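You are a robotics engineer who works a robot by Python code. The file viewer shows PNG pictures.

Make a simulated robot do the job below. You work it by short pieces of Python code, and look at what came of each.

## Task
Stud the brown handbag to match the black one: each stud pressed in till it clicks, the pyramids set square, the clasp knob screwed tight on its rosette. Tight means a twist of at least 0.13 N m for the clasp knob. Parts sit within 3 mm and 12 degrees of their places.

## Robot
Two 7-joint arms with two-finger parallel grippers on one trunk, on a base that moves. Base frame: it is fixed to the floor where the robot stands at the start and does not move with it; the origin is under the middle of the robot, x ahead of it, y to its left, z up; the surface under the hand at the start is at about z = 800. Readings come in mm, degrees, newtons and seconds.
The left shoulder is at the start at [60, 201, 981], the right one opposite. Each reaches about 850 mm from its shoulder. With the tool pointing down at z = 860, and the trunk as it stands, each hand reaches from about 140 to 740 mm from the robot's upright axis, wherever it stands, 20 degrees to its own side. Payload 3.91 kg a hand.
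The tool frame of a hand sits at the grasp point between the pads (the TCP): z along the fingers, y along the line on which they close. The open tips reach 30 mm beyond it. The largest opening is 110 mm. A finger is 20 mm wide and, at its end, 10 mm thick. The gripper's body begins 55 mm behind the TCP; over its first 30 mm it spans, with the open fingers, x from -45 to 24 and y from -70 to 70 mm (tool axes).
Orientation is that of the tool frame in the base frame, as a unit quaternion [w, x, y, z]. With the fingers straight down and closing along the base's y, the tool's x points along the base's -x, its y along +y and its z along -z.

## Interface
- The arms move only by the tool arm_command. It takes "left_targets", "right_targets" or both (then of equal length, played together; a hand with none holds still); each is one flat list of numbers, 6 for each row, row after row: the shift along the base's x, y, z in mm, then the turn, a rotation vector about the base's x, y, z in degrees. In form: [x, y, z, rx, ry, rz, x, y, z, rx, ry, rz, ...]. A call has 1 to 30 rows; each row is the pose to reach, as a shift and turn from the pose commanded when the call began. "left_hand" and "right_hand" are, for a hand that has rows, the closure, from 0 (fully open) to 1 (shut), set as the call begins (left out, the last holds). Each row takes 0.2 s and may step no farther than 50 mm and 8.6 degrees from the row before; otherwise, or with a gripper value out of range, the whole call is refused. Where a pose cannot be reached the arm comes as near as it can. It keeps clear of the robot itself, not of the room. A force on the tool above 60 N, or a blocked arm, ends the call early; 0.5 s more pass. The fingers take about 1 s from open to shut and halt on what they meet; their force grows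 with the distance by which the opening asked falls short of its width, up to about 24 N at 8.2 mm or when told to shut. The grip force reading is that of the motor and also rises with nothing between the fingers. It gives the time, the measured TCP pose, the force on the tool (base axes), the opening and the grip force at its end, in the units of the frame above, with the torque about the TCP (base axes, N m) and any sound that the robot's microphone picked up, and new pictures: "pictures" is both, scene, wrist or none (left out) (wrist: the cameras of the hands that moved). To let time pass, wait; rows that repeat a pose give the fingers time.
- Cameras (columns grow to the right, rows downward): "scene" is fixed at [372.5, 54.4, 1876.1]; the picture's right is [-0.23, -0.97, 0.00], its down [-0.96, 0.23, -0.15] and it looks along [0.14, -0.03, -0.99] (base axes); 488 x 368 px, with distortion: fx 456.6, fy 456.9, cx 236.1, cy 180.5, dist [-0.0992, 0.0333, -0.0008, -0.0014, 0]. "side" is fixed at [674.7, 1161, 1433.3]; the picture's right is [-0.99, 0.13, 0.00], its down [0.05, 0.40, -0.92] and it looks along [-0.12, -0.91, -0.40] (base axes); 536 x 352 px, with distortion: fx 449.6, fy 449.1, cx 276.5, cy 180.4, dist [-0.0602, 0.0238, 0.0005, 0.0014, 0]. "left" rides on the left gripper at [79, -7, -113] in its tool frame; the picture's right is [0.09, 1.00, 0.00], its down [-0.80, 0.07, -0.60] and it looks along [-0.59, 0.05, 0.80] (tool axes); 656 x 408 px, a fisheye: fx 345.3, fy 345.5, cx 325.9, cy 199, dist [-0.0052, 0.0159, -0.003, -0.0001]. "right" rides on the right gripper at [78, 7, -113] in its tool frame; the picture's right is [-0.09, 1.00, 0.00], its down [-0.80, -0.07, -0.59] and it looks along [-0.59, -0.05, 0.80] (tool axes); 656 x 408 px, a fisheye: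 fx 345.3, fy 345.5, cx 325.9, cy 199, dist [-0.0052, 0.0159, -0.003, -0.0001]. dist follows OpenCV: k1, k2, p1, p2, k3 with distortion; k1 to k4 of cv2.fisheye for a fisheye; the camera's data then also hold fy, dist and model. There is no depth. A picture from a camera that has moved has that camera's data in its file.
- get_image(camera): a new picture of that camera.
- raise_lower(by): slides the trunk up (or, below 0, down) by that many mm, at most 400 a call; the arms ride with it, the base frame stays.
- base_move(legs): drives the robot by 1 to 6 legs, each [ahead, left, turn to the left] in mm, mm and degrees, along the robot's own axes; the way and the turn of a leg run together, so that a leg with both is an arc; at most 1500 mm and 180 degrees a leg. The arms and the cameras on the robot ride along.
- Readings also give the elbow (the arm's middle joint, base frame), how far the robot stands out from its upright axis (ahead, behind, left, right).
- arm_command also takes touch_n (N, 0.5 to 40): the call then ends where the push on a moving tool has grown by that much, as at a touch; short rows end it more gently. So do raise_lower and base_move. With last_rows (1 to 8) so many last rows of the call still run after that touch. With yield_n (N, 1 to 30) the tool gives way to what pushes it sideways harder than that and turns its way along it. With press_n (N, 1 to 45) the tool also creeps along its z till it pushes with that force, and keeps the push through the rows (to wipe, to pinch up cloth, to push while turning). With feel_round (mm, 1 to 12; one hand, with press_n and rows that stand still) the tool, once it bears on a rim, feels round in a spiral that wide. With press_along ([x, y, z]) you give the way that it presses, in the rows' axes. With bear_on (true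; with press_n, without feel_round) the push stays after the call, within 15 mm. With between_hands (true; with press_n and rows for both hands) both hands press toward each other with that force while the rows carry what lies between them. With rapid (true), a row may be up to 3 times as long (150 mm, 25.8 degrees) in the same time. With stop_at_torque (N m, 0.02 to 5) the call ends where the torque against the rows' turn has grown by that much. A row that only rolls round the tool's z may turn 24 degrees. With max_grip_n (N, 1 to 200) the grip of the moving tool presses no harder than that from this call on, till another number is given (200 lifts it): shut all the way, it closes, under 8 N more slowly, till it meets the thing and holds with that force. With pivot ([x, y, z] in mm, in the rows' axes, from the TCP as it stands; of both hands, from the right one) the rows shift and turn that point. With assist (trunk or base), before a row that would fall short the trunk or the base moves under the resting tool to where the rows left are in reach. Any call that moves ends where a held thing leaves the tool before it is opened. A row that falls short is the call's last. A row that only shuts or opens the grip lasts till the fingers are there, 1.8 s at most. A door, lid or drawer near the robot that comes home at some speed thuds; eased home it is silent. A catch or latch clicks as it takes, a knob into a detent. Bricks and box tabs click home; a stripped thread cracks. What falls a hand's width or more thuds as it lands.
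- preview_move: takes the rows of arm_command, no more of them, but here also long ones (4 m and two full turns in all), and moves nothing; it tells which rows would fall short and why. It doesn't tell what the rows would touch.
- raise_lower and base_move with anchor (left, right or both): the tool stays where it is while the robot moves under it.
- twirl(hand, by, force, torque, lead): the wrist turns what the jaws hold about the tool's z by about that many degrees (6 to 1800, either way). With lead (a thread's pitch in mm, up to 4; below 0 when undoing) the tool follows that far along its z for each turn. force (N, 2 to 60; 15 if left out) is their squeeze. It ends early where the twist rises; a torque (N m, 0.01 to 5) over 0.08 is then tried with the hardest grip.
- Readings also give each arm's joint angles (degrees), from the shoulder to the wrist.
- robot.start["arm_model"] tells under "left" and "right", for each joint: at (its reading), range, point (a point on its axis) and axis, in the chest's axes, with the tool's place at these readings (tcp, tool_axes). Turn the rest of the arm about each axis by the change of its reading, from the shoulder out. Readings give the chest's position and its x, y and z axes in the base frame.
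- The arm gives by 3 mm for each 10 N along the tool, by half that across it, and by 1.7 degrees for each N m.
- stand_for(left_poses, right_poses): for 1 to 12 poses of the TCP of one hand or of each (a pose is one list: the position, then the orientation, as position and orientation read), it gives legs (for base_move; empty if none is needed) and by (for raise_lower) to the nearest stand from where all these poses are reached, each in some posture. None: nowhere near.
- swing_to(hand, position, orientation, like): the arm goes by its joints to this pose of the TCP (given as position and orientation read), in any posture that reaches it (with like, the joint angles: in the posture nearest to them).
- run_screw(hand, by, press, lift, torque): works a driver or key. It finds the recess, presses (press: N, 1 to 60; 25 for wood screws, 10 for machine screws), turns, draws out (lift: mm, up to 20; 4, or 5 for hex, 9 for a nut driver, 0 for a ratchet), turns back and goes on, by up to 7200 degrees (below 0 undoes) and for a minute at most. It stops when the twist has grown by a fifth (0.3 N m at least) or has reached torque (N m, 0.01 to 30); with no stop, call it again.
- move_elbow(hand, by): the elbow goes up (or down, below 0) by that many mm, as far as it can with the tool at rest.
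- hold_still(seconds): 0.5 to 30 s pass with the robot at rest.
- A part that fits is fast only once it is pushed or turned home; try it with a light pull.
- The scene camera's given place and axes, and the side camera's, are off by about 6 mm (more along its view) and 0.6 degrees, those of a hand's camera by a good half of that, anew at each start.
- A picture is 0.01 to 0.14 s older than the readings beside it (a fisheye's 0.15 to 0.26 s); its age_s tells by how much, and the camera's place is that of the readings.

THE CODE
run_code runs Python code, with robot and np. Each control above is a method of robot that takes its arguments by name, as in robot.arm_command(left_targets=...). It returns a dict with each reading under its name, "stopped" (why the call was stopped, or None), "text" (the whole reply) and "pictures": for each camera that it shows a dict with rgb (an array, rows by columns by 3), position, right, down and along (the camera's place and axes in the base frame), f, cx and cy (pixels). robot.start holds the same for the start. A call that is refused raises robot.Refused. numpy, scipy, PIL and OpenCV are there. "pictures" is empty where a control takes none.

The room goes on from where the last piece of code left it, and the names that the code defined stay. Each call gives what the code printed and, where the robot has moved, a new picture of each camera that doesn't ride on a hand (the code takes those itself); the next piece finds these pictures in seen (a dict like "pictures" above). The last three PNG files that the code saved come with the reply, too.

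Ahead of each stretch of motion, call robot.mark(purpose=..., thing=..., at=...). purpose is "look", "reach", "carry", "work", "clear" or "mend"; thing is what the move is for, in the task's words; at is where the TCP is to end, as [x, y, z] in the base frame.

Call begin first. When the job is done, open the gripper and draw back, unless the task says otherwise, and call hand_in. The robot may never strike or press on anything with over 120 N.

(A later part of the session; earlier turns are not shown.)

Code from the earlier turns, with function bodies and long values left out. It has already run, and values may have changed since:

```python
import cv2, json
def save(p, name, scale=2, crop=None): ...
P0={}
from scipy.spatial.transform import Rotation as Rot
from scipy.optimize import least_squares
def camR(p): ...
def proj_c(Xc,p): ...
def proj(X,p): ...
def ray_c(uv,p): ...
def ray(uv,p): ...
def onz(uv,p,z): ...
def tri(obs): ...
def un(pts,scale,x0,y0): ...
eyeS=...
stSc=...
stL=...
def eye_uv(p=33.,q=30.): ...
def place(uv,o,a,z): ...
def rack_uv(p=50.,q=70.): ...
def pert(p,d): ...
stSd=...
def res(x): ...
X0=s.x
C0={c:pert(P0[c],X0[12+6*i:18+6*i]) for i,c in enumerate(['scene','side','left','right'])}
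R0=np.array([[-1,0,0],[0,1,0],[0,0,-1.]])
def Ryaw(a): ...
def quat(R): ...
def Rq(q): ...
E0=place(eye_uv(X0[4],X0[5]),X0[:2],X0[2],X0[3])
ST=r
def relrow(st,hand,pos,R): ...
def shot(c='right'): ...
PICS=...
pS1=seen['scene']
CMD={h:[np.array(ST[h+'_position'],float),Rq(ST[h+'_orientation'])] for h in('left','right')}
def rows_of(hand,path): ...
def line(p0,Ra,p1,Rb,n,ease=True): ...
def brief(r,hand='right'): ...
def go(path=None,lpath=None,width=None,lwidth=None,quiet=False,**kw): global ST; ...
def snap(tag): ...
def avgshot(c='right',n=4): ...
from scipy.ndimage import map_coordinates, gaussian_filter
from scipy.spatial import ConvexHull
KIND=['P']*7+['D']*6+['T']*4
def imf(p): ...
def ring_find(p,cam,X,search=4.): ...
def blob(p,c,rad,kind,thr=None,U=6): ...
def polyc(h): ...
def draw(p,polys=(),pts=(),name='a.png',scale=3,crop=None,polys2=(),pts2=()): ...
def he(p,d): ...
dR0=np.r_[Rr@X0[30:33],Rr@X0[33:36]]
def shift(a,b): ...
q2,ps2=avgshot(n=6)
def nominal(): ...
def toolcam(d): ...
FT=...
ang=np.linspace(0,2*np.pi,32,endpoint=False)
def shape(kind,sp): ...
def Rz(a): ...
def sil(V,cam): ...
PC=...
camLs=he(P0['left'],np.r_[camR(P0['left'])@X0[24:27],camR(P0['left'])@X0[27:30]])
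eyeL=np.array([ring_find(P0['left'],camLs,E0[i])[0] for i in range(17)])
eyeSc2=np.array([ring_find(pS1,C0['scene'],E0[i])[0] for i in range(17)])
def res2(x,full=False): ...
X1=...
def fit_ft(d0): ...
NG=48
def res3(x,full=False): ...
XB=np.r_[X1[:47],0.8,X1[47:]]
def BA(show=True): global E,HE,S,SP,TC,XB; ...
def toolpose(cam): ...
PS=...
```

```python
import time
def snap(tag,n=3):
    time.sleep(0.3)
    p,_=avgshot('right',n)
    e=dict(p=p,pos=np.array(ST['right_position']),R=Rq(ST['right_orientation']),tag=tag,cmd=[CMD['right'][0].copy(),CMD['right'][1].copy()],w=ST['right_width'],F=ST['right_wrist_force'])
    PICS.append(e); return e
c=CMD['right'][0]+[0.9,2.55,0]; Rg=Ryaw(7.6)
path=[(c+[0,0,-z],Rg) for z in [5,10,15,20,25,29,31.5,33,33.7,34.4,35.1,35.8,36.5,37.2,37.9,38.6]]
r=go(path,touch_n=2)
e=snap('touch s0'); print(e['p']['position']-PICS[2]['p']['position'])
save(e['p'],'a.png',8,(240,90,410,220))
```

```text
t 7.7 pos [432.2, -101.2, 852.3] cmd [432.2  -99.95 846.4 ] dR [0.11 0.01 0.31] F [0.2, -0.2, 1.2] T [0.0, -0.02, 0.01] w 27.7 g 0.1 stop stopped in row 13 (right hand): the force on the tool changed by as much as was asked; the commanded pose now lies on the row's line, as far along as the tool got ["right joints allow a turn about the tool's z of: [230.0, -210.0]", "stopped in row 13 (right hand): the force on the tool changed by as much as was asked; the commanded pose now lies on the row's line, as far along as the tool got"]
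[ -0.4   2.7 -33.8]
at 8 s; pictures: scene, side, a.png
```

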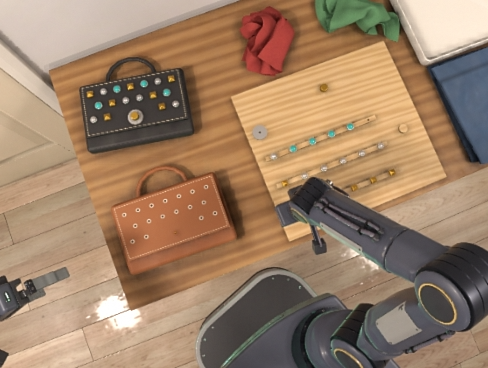

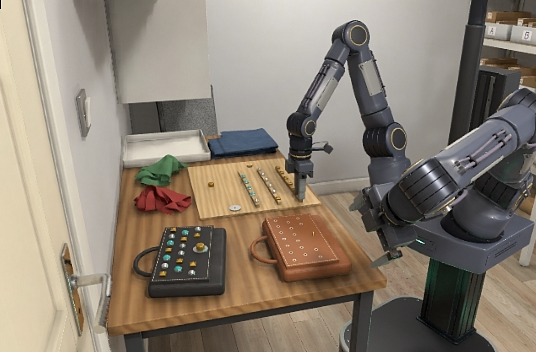

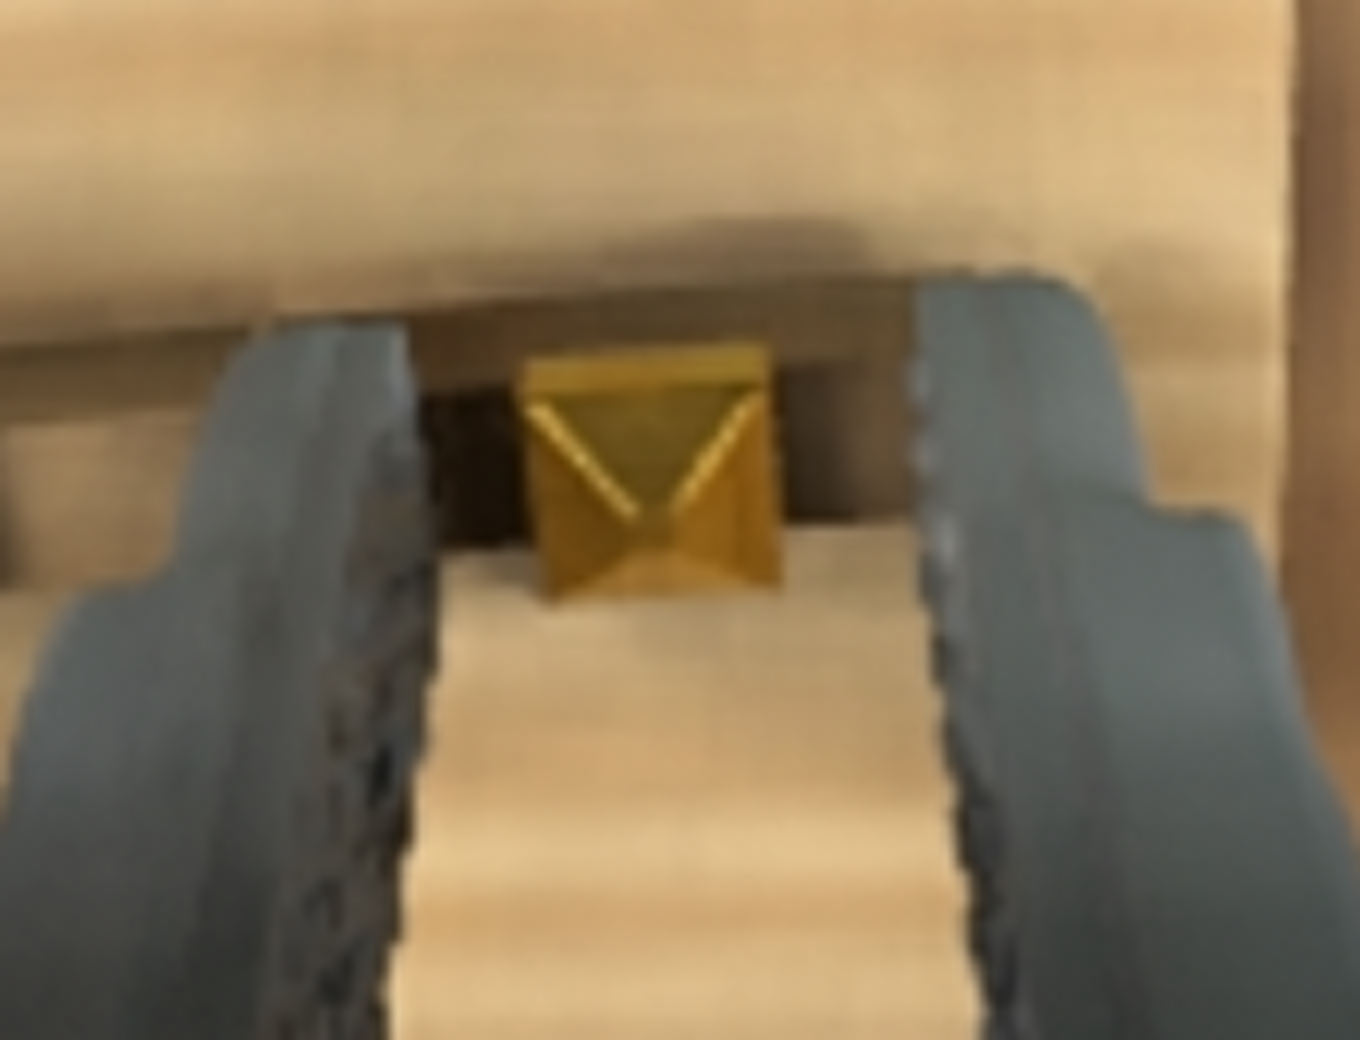

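```python
CMD['right'][0][2]=885-33.8
PLACED={}; TAKEN=set()
def occl(uv,w,m=0):
    """True where the gripper hides (or nearly hides) that pixel"""
    u,v=uv
    if v+m>243-(u-110)*0.058 and 70<u<575: return True
    if v+m>285: return True
    for sg in(-1,1):
        V=np.array([(x,sg*(w/2+y),z) for x in(-10.5,10.5) for y,z in((0,30.3),(10.5,30.3),(0,-40),(17,-40),(17,5))])
        h=sil(V,TC).astype(np.float32)
        if cv2.pointPolygonTest(h,(float(u),float(v)),True)>-m: return True
    return False
def detect(e,cam=None,skip=()):
    cam=cam or he(e['p'],HE); e['st']={}; e['ey']={}
    for i in range(17):
        if i not in TAKEN and i not in skip:
            X=S[i]+[0,0,4]; c=proj(X,cam)[0]; rad=9*345/np.linalg.norm(X-cam['position'])
            if (X-cam['position'])@cam['along']>0 and not occl(c,e['w'],rad*0.95):
                h=blob(e['p'],c,rad,KIND[i])
                if h is not None:
                    cm,Am=polyc(sil(shape(KIND[i],SP)@Rz(XB[8]).T+S[i],cam)); cc,A=polyc(h)
                    if 0.8<A/Am<1.25 and np.linalg.norm(cc-cm)<rad*.6: e['st'][i]=h
        if i not in PLACED:
            c=proj(E[i],cam)[0]; rad=6*345/np.linalg.norm(E[i]-cam['position'])
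            if not occl(c,e['w'],rad):
                u,sc=ring_find(e['p'],cam,E[i])
                if sc>0.8: e['ey'][i]=u
    return list(e['st']),list(e['ey'])
e=PICS[-1]; print(detect(e,skip=(0,)))
PS=0.6; BA()
def camk(k): 
    k%=len(PICS); return he(pert(PICS[k]['p'],XB[NG+6*k:NG+6+6*k]),HE)
cam=camk(-1); tp,tR=toolpose(cam); print('tool',tp,'stud in tool',tR.T@(S[0]-tp))
pc=un([(521,360),(769,342),(524,396),(773,379),(785,585),(545,602),(656,530)],8,240,90)
def f(x):
    V=shape('P',SP); V=np.vstack([V[[0,1,4,5,6,7]],[0,0,SP[2]]])@Rz(x[3]).T
    return (proj(V@R0+x[:3],TC)-pc).ravel()
s=least_squares(f,[0,0,30,0]); print(s.x,s.fun)
draw(e['p'],list(e['st'].values()),list(e['ey'].values()),'a.png',3,(0,0,656,290),polys2=[sil(shape(KIND[i],SP)@Rz(XB[8]).T+S[i],cam) for i in range(12)])
```

```text
([1, 2, 3, 4, 10], [7, 13, 14])
0.6 72.45171197493086 441 {'ft': 0.98, 'prior': 1.06, 'oth': 0.42, 0: 0.79, 1: 0.0, 2: 0.79, 3: 0.47}
bag [491.97 183.65   5.56 844.88  32.9   31.89] [0.84 1.   0.11 0.92 0.1  0.1 ]
rack [ 432.3  -101.61    7.81  821.69   49.87   69.82] [0.61 0.45 0.1  0.99 0.14 0.22]
he [ 1.16  2.76  1.8   0.06  0.02 -0.48] [0.26 0.41 0.66 0.12 0.09 0.08]
shape [ 6.76  4.48  9.24  5.71  3.45 12.01  7.9   6.38  7.    9.69 30.04] 0.8527235144760241 [0.07 0.32 0.44 0.26 1.03 0.83 0.58 1.33 1.5  0.12 0.3 ]
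[[ 1.24 -0.08 -0.5  -0.05 -0.01  0.05]
 [-0.    0.   -0.   -0.   -0.   -0.  ]
 [-0.63 -0.46  0.41  0.03  0.01 -0.05]
 [-0.04  0.38 -0.04  0.02  0.01 -0.02]]
tool [ 431.83 -100.86  852.36] stud in tool [-0.39 -0.81 30.67]
[ 1.24 -0.69 27.6  -0.18] [ 0.78 -0.27 -0.19 -0.1  -0.15 -0.37 -0.48 -0.36 -0.15  0.43  0.39  0.21 -0.17  0.47]
at 8 s; pictures: a.png
```

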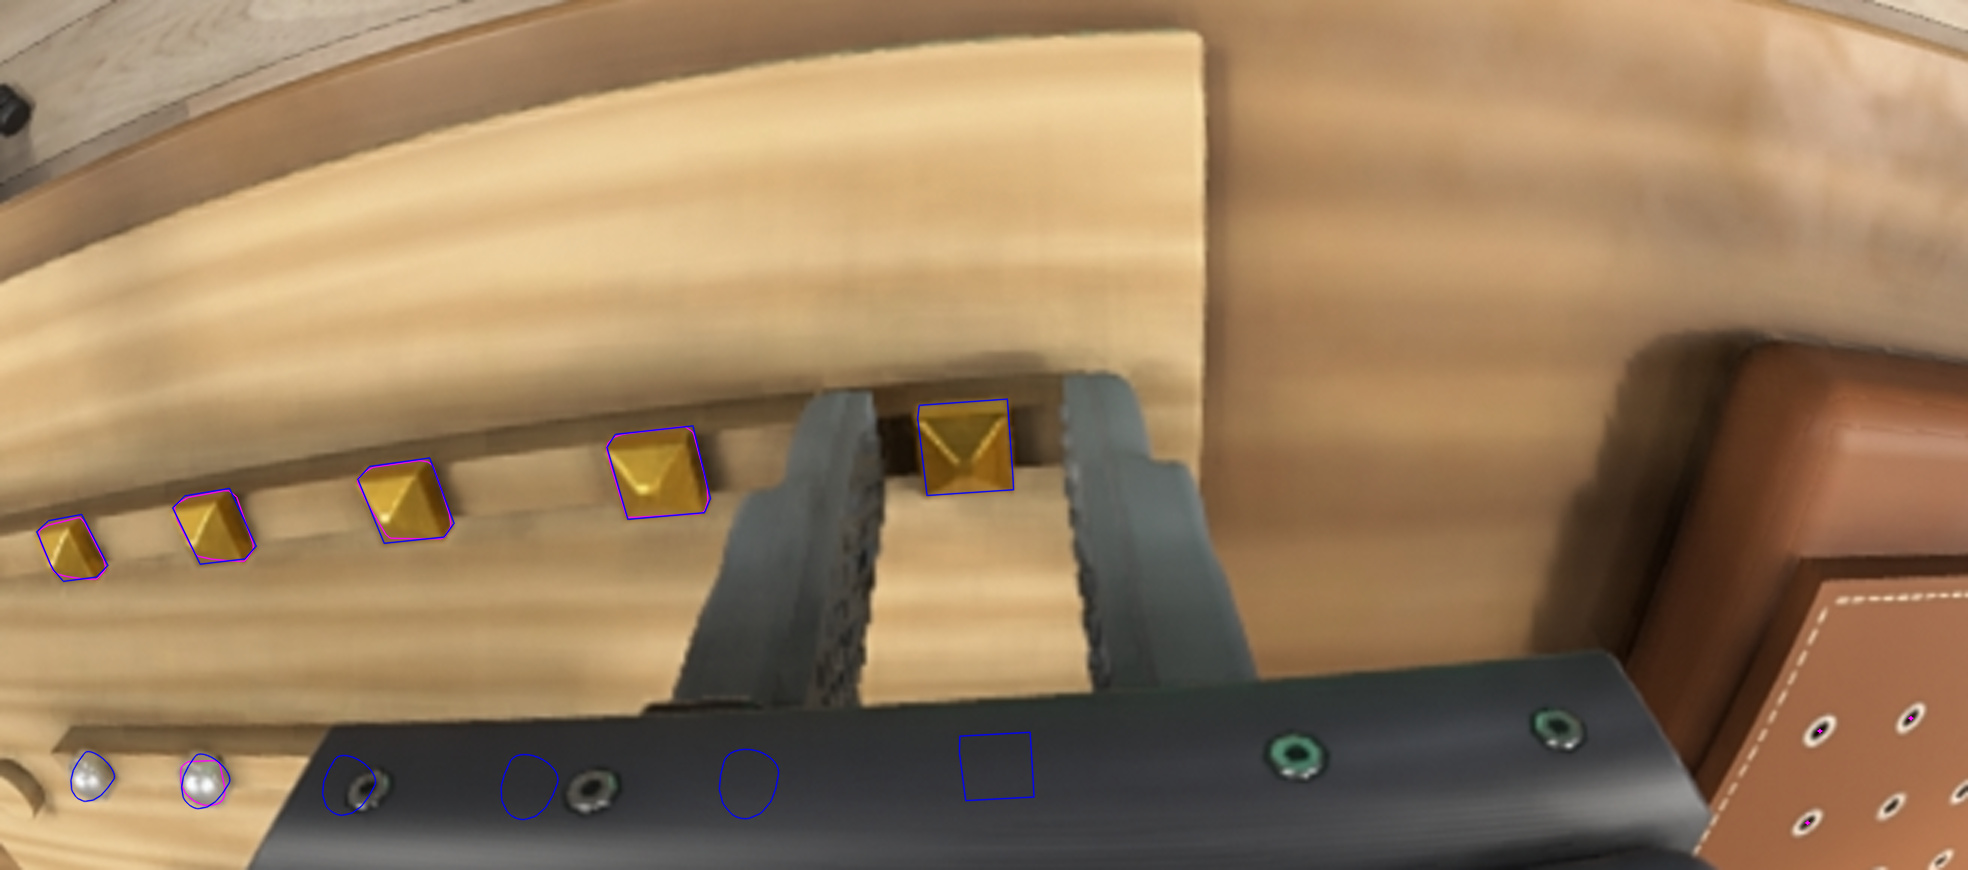

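```python
c=CMD['right'][0]+[0.4,-0.7,1.2]
r=go([(c,Rg)])
r=go([(c,Rg)],width=0)
e=snap('gripped s0'); print(detect(e,skip=(0,))); save(e['p'],'a.png',8,(240,90,410,220))
```

```text
t 8.5 pos [431.8, -100.9, 852.2] cmd [ 432.6  -100.65  852.4 ] dR [0.11 0.01 0.31] F [0.4, -0.2, 0.2] T [0.01, -0.04, -0.01] w 27.7 g 0.0 stop None ["right joints allow a turn about the tool's z of: [230.0, -210.0]"]
t 9.3 pos [432.0, -101.5, 853.2] cmd [ 432.6  -100.65  852.4 ] dR [0.11 0.01 0.31] F [-0.5, 0.2, 0.8] T [0.05, 0.02, 0.02] w 13.1 g 23.7 stop None ["right joints allow a turn about the tool's z of: [230.0, -210.0]"]
([1, 2, 3, 4, 10], [7, 8, 13, 14])
at 9 s; pictures: scene, side, a.png
```

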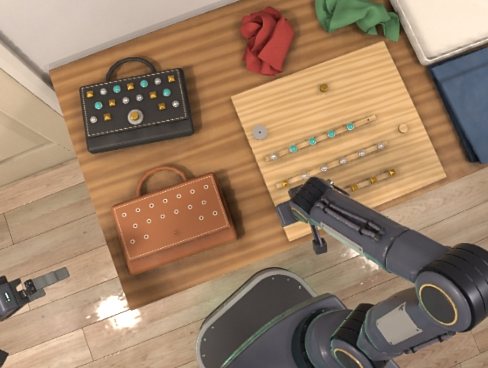

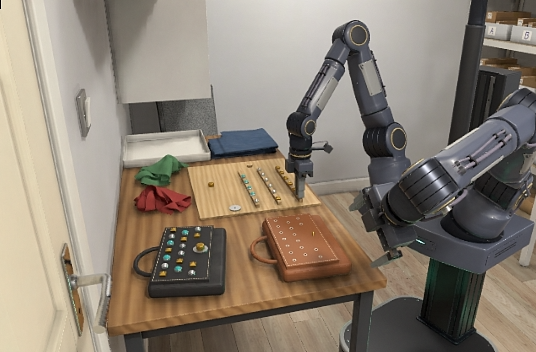

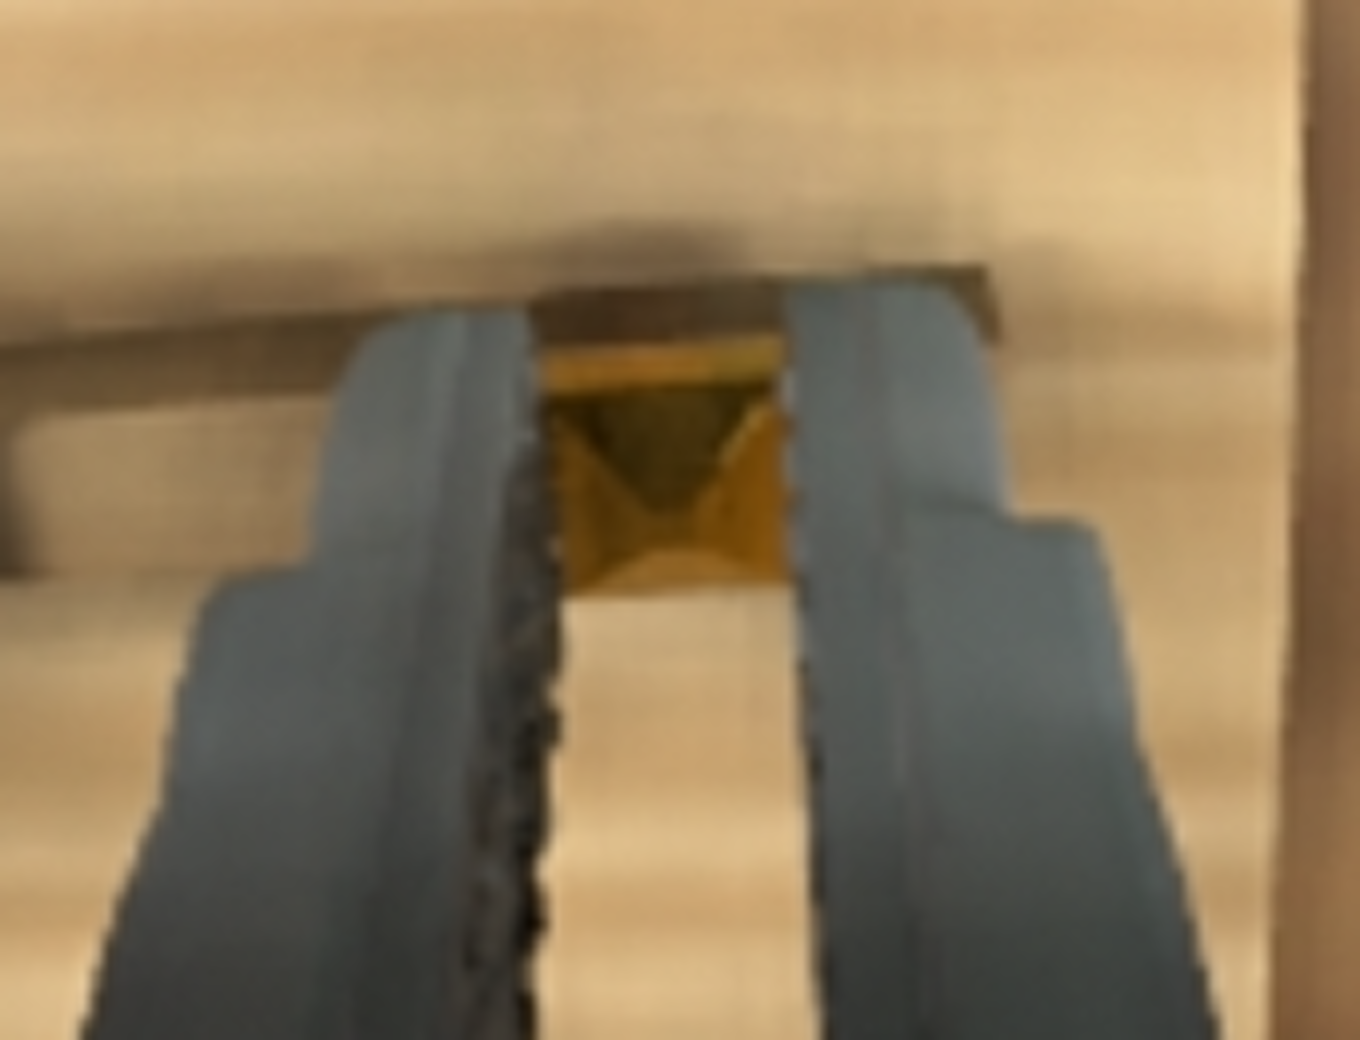

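```python
def locate(e,ps=0.7,show=True):
    ms={i:polyc(h)[0] for i,h in e['st'].items()}
    def f(dk):
        cam=he(pert(e['p'],dk),HE); rr=[dk/np.array([ps]*3+[.08]*3)]
        for i,u in e['ey'].items(): rr.append((proj(E[i],cam)[0]-u)/.2)
        for i,c in ms.items(): rr.append((polyc(sil(shape(KIND[i],SP)@Rz(XB[8]).T+S[i],cam))[0]-c)/.4)
        return np.concatenate(rr)
    s=least_squares(f,np.zeros(6),loss='soft_l1',f_scale=1.5); cam=he(pert(e['p'],s.x),HE); e['cam']=cam; e['tp'],e['tR']=toolpose(cam)
    if show: print('located',e['tag'],'n',len(e['st']),len(e['ey']),'rms',np.sqrt((s.fun**2).mean()).round(2),'dk',s.x,'tool',e['tp'],'tool-cmd',e['tp']-e['cmd'][0],'tilt',np.degrees(Rot.from_matrix(e['tR']@e['cmd'][1].T).as_rotvec()))
    return e['tp'],e['tR']
tp,tR=locate(PICS[-1]); print('stud in tool',tR.T@(S[0]-tp)); HOLD=tR.T@(S[0]-tp)
def bez(P,n,Ra,Rb):
    P=[np.array(a,float) for a in P]; t=np.linspace(0,1,400)[:,None]
    C=(1-t)**3*P[0]+3*t*(1-t)**2*P[1]+3*t*t*(1-t)*P[2]+t**3*P[3]
    L=np.r_[0,np.cumsum(np.linalg.norm(np.diff(C,axis=0),axis=1))]
    if n is None: n=max(4,int(np.ceil(L[-1]*1.28/47)))
    rv=Rot.from_matrix(Rb@Ra.T).as_rotvec(); out=[]
    for i in range(1,n+1):
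        u=i/n; u=0.45*u+0.55*(3*u*u-2*u**3); j=min(np.searchsorted(L,u*L[-1]),399)
        out.append((C[j] if i<n else P[3],Rot.from_rotvec(rv*u).as_matrix()@Ra))
    return out
def carry_path(p1,Rb,pull=(5,14),top=None):
    p0,Ra=CMD['right']; a=p0+[0,0,pull[-1]]; top=top or max(p0[2],p1[2])+18
    return [(p0+[0,0,z],Ra) for z in pull]+bez([a,[a[0],a[1],top+12],[*(p1[:2]+(p0[:2]-p1[:2])*0.1),top],p1],None,Ra,Rb)
off=tp-CMD['right'][0]
Rb=Ryaw(XB[2]-0.3)
tgt=E[0]+[0,0,26]-Rb@HOLD-off
path=carry_path(tgt,Rb); print(np.array([a for a,_ in path]))
robot.mark(purpose='carry',thing='pyramid stud',at=list(map(float,E[0]+[0,0,31])))
r=go(path); TAKEN.add(0)
e=snap('hover e0'); print(detect(e)); tp,tR=locate(e)
draw(e['p'],list(e['st'].values()),list(e['ey'].values()),'a.png',3,(0,0,656,290)); save(e['p'],'b.png',8,(240,70,410,200))
pl,_=avgshot('left'); save(pl,'c.png',8,(140,10,300,130))
```

```text
located gripped s0 n 5 4 rms 0.7 dk [ 0.02 -1.1   1.34  0.02  0.   -0.03] tool [ 431.78 -101.72  853.23] tool-cmd [-0.82 -1.07  0.83] tilt [0.05 0.03 0.24]
stud in tool [-0.55  0.01 31.55]
[[ 432.6  -100.65  857.4 ]
 [ 432.6  -100.65  866.4 ]
 [ 436.39  -93.51  887.06]
 [ 450.    -67.87  904.42]
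 [ 468.81  -32.45  913.2 ]
 [ 488.86    5.33  915.82]
 [ 508.16   41.69  914.09]
 [ 523.87   71.28  909.18]
 [ 533.55   89.51  901.6 ]]
t 11.7 pos [531.9, 89.8, 902.6] cmd [533.55  89.51 901.6 ] dR [0.11 0.01 0.36] F [1.6, 0.6, -0.1] T [-0.01, -0.02, 0.01] w 13.1 g 24.1 stop None ["right joints allow a turn about the tool's z of: [190.0, -240.0]"]
([6, 7, 12, 13, 14], [0, 1, 2, 3, 4, 5, 6, 7, 8, 9, 12, 16])
located hover e0 n 5 12 rms 0.86 dk [ 0.48 -1.47 -0.33  0.07  0.07  0.02] tool [533.1   89.16 902.25] tool-cmd [-0.45 -0.35  0.65] tilt [ 0.05 -0.1   0.41]
at 12 s; pictures: scene, side, a.png, b.png, c.png
```

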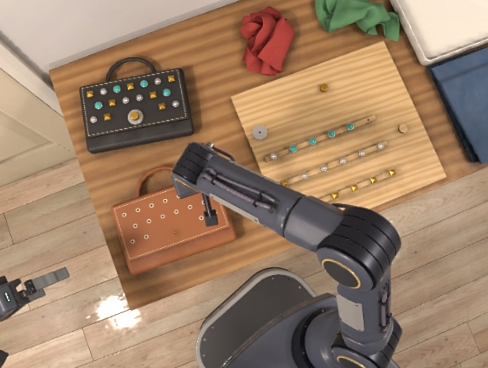

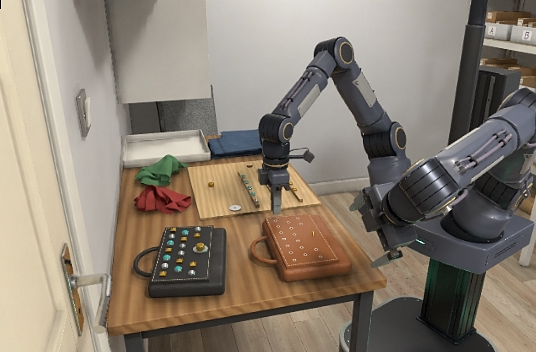

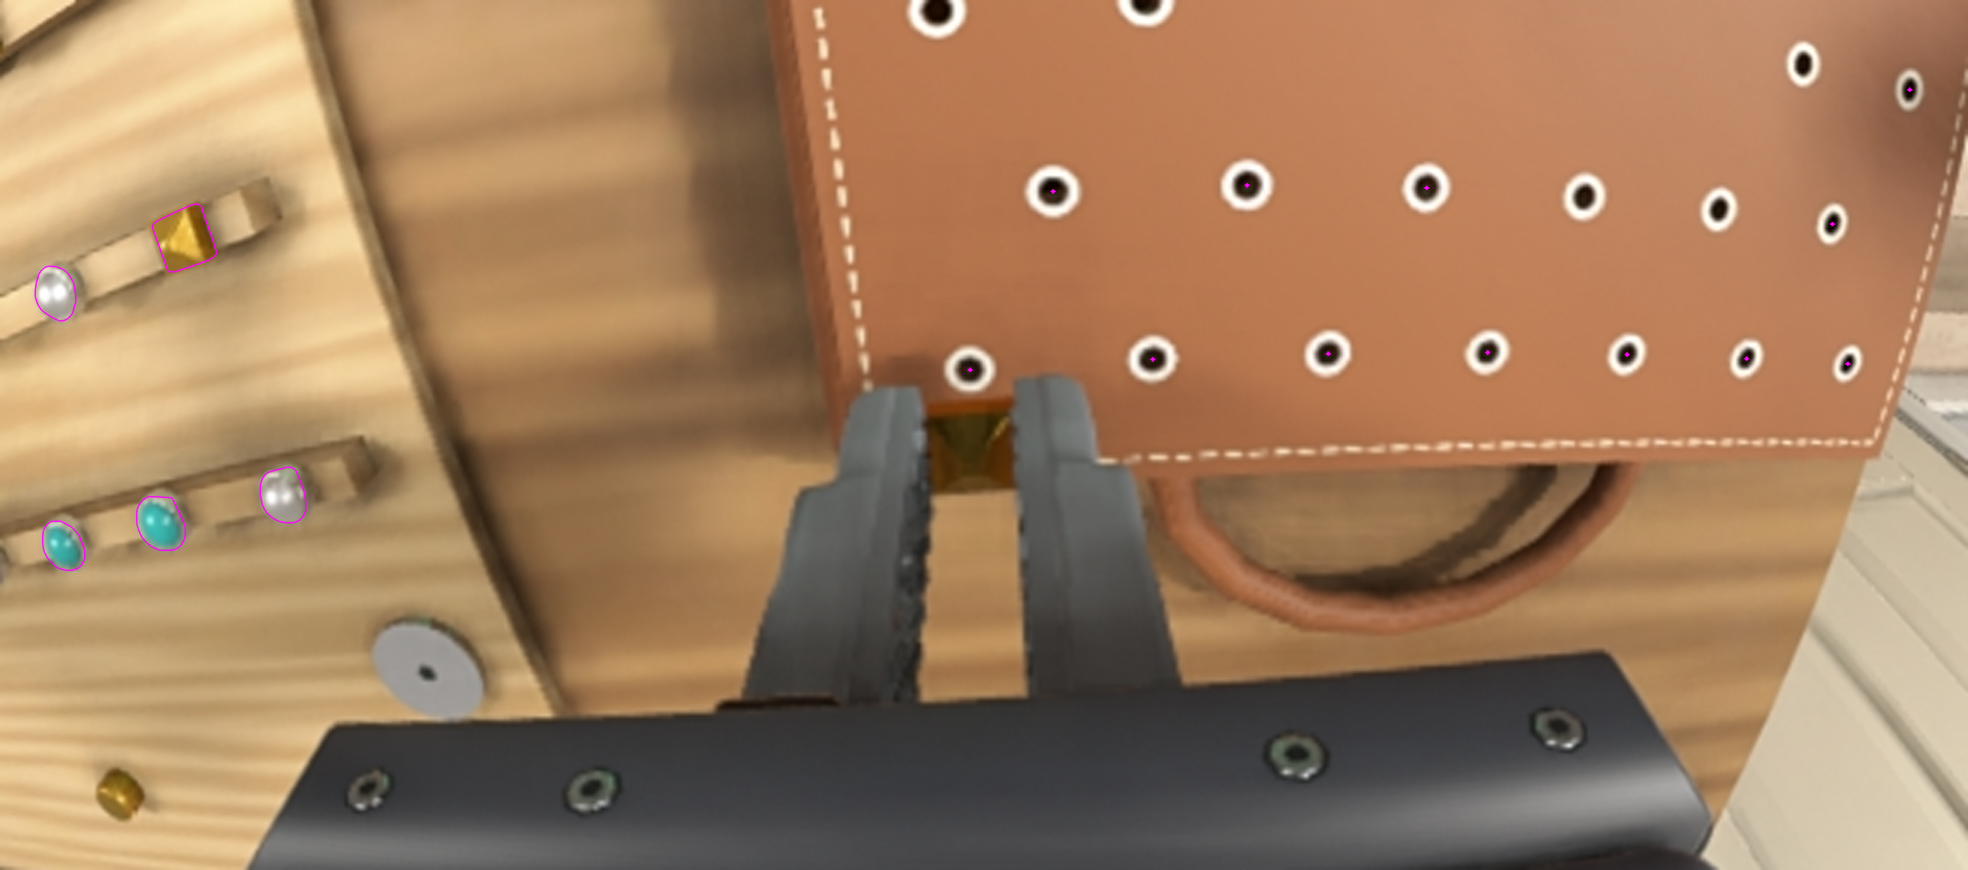

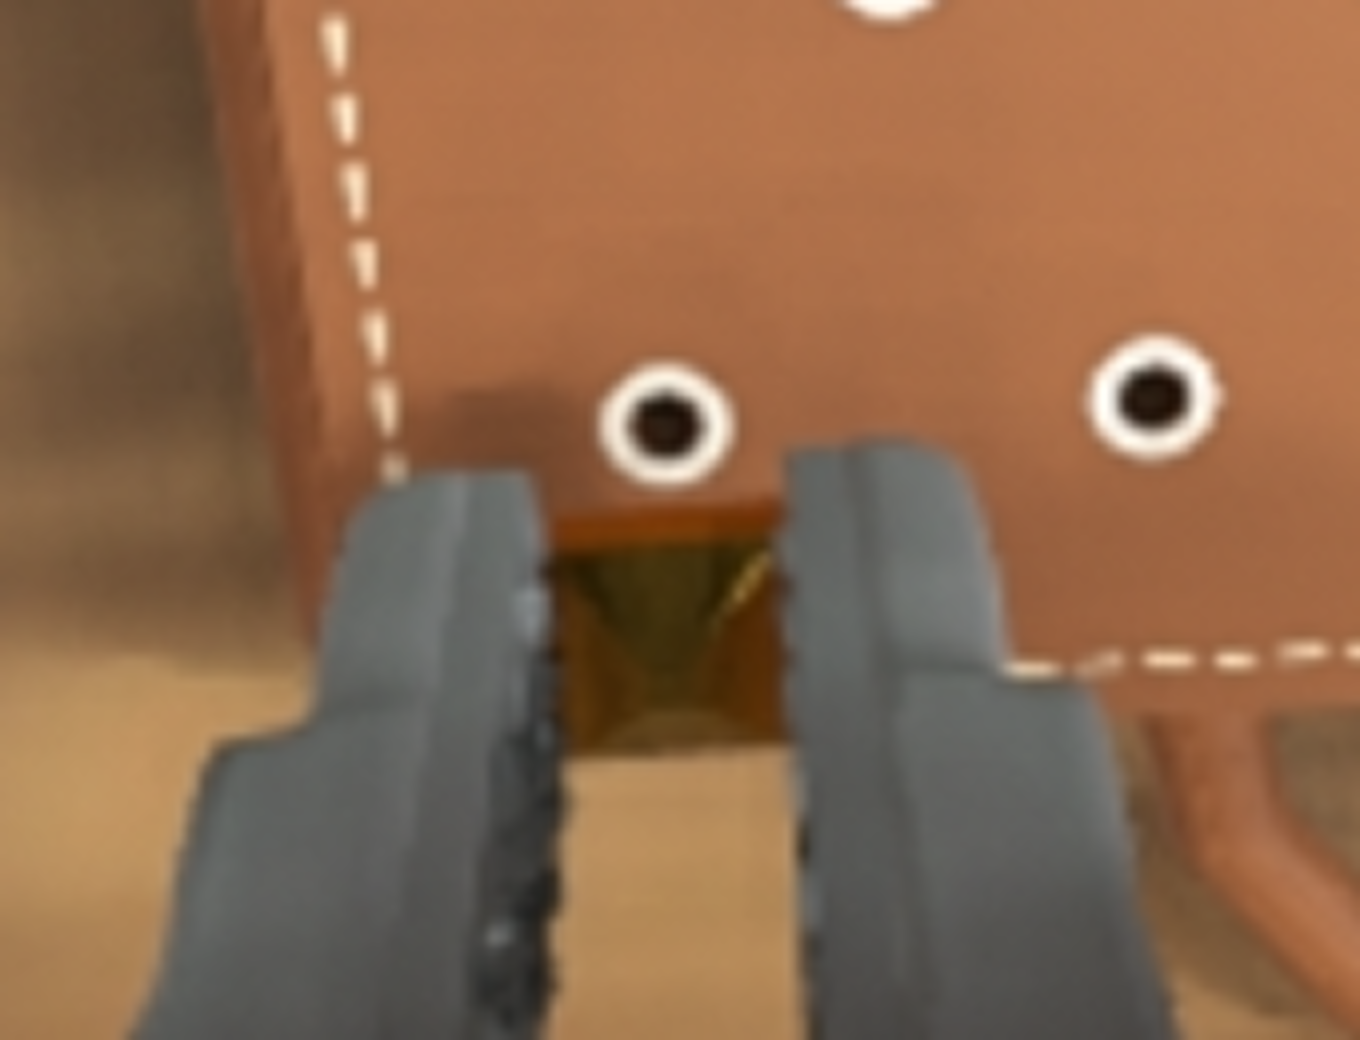

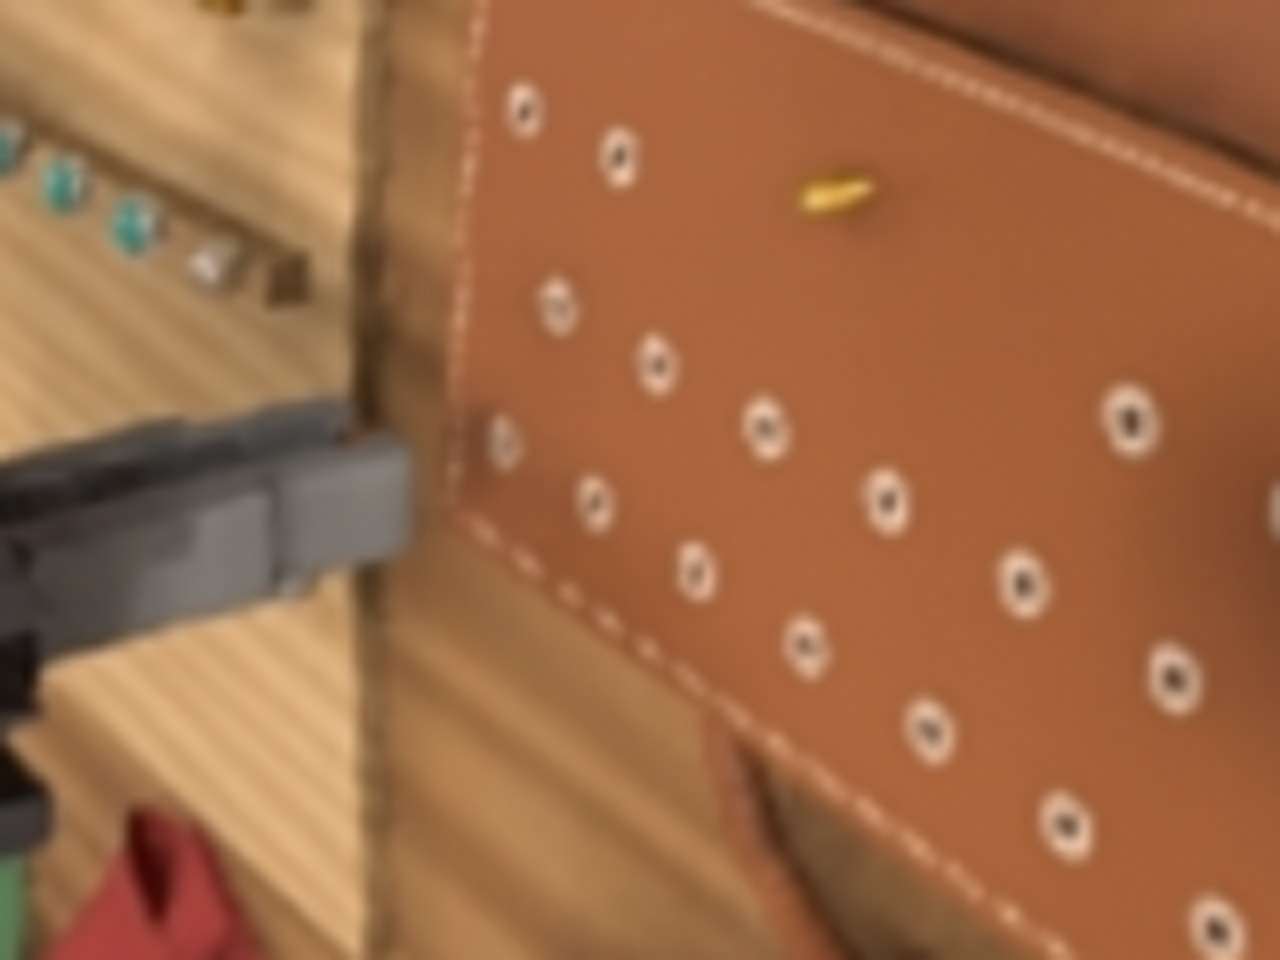

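```python
import inspect
def ring_find(p,cam,X,search=4.):
    st=0.25; n=int((search+7)/st); g=np.arange(-n,n+1)*st
    gx,gy=np.meshgrid(g,g,indexing='ij'); W=np.c_[X[0]+gx.ravel(),X[1]+gy.ravel(),np.full(gx.size,X[2])]
    uv=proj(W,cam); im=imf(p); ch=im.mean(2)
    c=proj(X,cam)[0]; mmpp=np.linalg.norm(cam['position']-X)/cam['f']; mg=5/mmpp
    if not(mg<c[0]<im.shape[1]-mg and mg<c[1]<im.shape[0]-mg): return None,0
    patch=map_coordinates(ch,[uv[:,1],uv[:,0]],order=3,mode='nearest').reshape(gx.shape).astype(np.float32)
    m=int(4.5/st); t=np.arange(-m-8,m+9)*st; rr=np.hypot(*np.meshgrid(t,t))
    T=gaussian_filter(np.where(rr<2.35,0.05,np.where(rr<4.4,1.,0.45)),0.7*mmpp/st).astype(np.float32)[8:-8,8:-8]
    cc=cv2.matchTemplate(patch,np.ascontiguousarray(T),cv2.TM_CCOEFF_NORMED); i,j=np.unravel_index(cc.argmax(),cc.shape)
    if min(i,j)==0 or i==cc.shape[0]-1 or j==cc.shape[1]-1: return None,0
    di=0.5*(cc[i-1,j]-cc[i+1,j])/(cc[i-1,j]-2*cc[i,j]+cc[i+1,j]); dj=0.5*(cc[i,j-1]-cc[i,j+1])/(cc[i,j-1]-2*cc[i,j]+cc[i,j+1])
    Y=np.array([X[0]+(i+di+m-n)*st,X[1]+(j+dj+m-n)*st,X[2]])
    return proj(Y,cam)[0],float(cc[i,j])
print(detect(e,e['cam'])); BA()
g0=PICS[-2]; tp,tR=locate(g0); HOLD=tR.T@(S[0]-tp); print('hold',HOLD)
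tp,tR=locate(e); pin=tp+tR@HOLD; eye=onz(e['ey'][0],e['cam'],E[0][2])[0]; print('eye',eye,E[0],'eye-pin',eye-pin)
d=eye-pin; c=CMD['right'][0]+[d[0],d[1],0]; H=-d[2]
zs=[H-g for g in (21,16,12,10,8.5,7,5.5,4,3,2,1.2,0.5,-0.2,-0.9,-1.6)]
Z0=CMD['right'][0][2]-H; print('seat cmd z',Z0)
robot.mark(purpose='work',thing='pyramid stud',at=list(map(float,E[0]+[0,0,31])))
r=go([(c+[0,0,-z],Rb) for z in zs],touch_n=3)
e=snap('touch e0'); print(detect(e)); tp,tR=locate(e); print('base above flap',(tp+tR@HOLD-E[0]))
save(e['p'],'b.png',8,(240,70,410,200))
```

```text
([6, 7, 12, 13, 14], [0, 1, 2, 3, 4, 5, 6, 7, 8, 9, 10, 11, 12, 15, 16])
0.6 85.38690186484406 521 {'ft': 0.96, 'prior': 1.39, 'oth': 0.43, 0: 0.78, 1: 0.0, 2: 0.81, 3: 0.49, 4: 0.6, 5: 0.45}
bag [491.88 184.57   5.59 844.51  32.97  31.94] [0.62 0.65 0.09 0.82 0.08 0.08]
rack [ 432.24 -101.4     7.85  821.37   49.93   69.83] [0.49 0.35 0.09 0.86 0.11 0.17]
he [ 0.81  2.98  1.62  0.13  0.06 -0.49] [0.21 0.34 0.66 0.09 0.07 0.07]
shape [ 6.78  4.33  9.16  5.62  3.49 12.09  6.95  8.41  7.    9.68 30.05] 0.8466801281235843 [0.07 0.32 0.44 0.22 1.04 0.72 0.43 0.82 1.5  0.12 0.3 ]
[[ 1.35  0.   -0.42 -0.06 -0.02  0.07]
 [-0.    0.   -0.   -0.    0.   -0.  ]
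 [-0.73 -0.05  0.22  0.03  0.01 -0.04]
 [-0.17  0.84 -0.29  0.02  0.01 -0.01]
 [-0.12 -0.61  1.07  0.01 -0.   -0.02]
 [ 0.3  -0.29 -0.4   0.    0.02 -0.  ]]
located gripped s0 n 5 4 rms 0.53 dk [-0.11 -0.64  1.07  0.01  0.   -0.02] tool [ 431.56 -101.51  853.18] tool-cmd [-1.04 -0.86  0.78] tilt [0.08 0.06 0.26]
hold [-0.72 -0.04 31.81]
located hover e0 n 5 15 rms 0.42 dk [ 0.34 -0.29 -0.39  0.    0.04 -0.  ] tool [532.91  89.9  902.43] tool-cmd [-0.64  0.38  0.83] tilt [ 0.02 -0.1   0.39]
eye [533.29  89.29 844.51] [533.3   89.25 844.51] eye-pin [ -0.4   -0.65 -26.11]
seat cmd z 875.4856052800634
t 15.4 pos [533.2, 88.7, 875.9] cmd [533.15  88.87 873.89] dR [0.11 0.01 0.13] F [1.6, -0.4, -0.9] T [0.01, -0.03, -0.01] w 13.1 g 23.8 stop stopped in row 15 (right hand): the force on the tool changed by as much as was asked; the commanded pose now lies on the row's line, as far along as the tool got ["right joints allow a turn about the tool's z of: [190.0, -240.0]", 'heard: snap', "stopped in row 15 (right hand): the force on the tool changed by as much as was asked; the commanded pose now lies on the row's line, as far along as the tool got"]
([6, 12, 13], [1, 2, 3, 4, 5, 6, 7, 8, 9, 10, 11, 12, 15])
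located touch e0 n 3 13 rms 0.65 dk [-0.46  0.06  0.02  0.02  0.01  0.1 ] tool [532.69  89.19 875.91] tool-cmd [-0.46  0.32  2.02] tilt [0.05 0.06 0.15]
base above flap [ 0.07 -0.   -0.4 ]
at 15 s; pictures: scene, side, b.png
```

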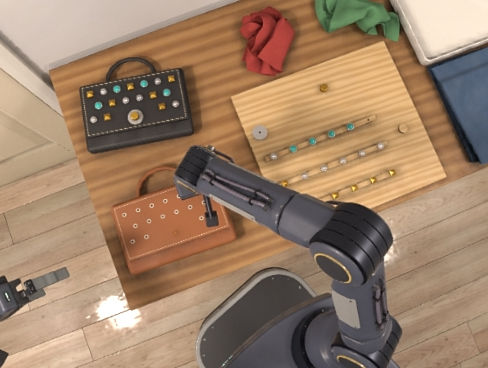

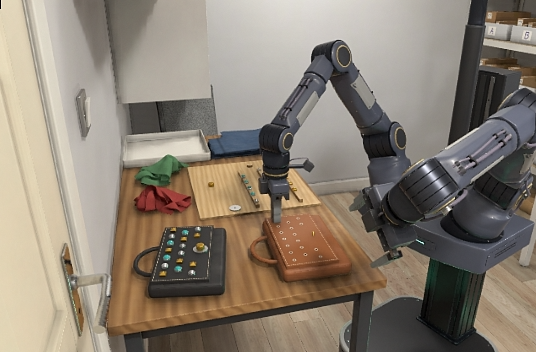

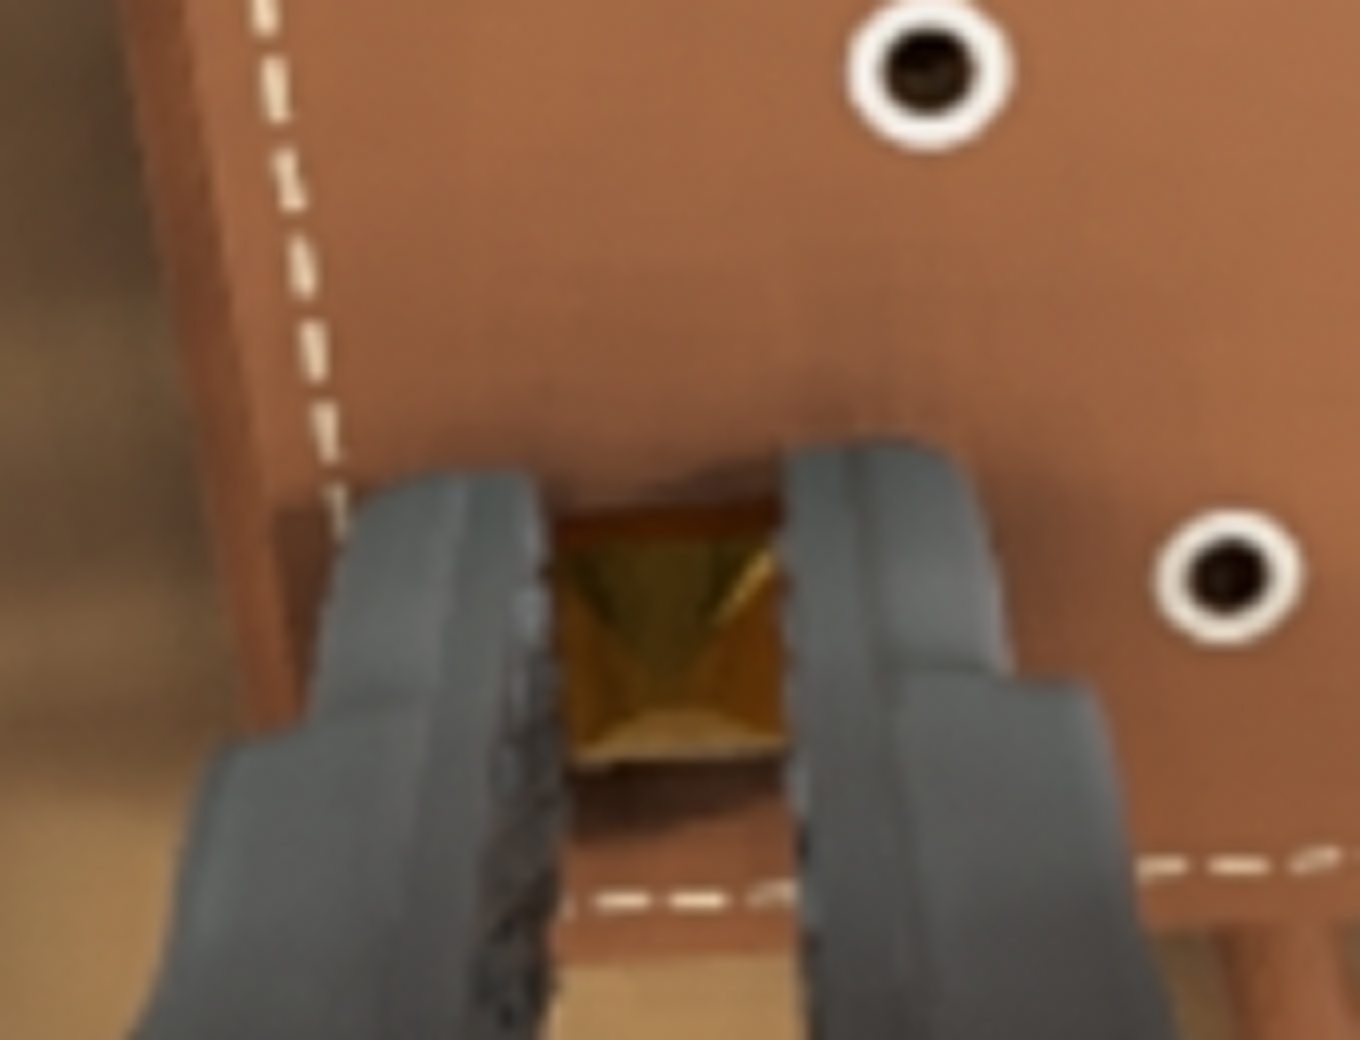

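```python
CMD['right'][0][2]=875.91-0.83; c=CMD['right'][0].copy()
r=go([(c+[0,0,-z],Rb) for z in (1.5,3,4,4,4)])
r=go([(c+[0,0,z],Rb) for z in (-1.5,0.3,1.0,1.0,1.0,1.0)])
e=snap('pull e0'); print(detect(e)); tp,tR=locate(e); print('base above flap',(tp+tR@HOLD-E[0]))
save(e['p'],'b.png',8,(240,70,410,200))
```

```text
t 16.4 pos [533.2, 88.6, 875.9] cmd [533.15  88.87 871.08] dR [-0.01  0.11  0.13] F [-1.5, -0.6, 8.6] T [0.02, 0.03, -0.05] w 13.1 g 24.2 stop None ["right joints allow a turn about the tool's z of: [190.0, -240.0]"]
t 17.7 pos [531.9, 89.3, 875.8] cmd [533.15  88.87 876.08] dR [-0.01  0.11  0.01] F [0.6, 0.7, -3.2] T [0.03, -0.01, -0.03] w 13.1 g 24.5 stop None ["right joints allow a turn about the tool's z of: [190.0, -240.0]"]
([6, 12, 13], [1, 2, 3, 4, 5, 6, 7, 8, 9, 10, 11, 12, 15])
located pull e0 n 3 13 rms 1.62 dk [-0.15  0.53  0.29 -0.09 -0.02  0.19] tool [532.44  89.1  876.34] tool-cmd [-0.72  0.24  0.26] tilt [-0.11  0.09  0.19]
base above flap [-0.2  -0.17  0.03]
at 18 s; pictures: scene, side, b.png
```

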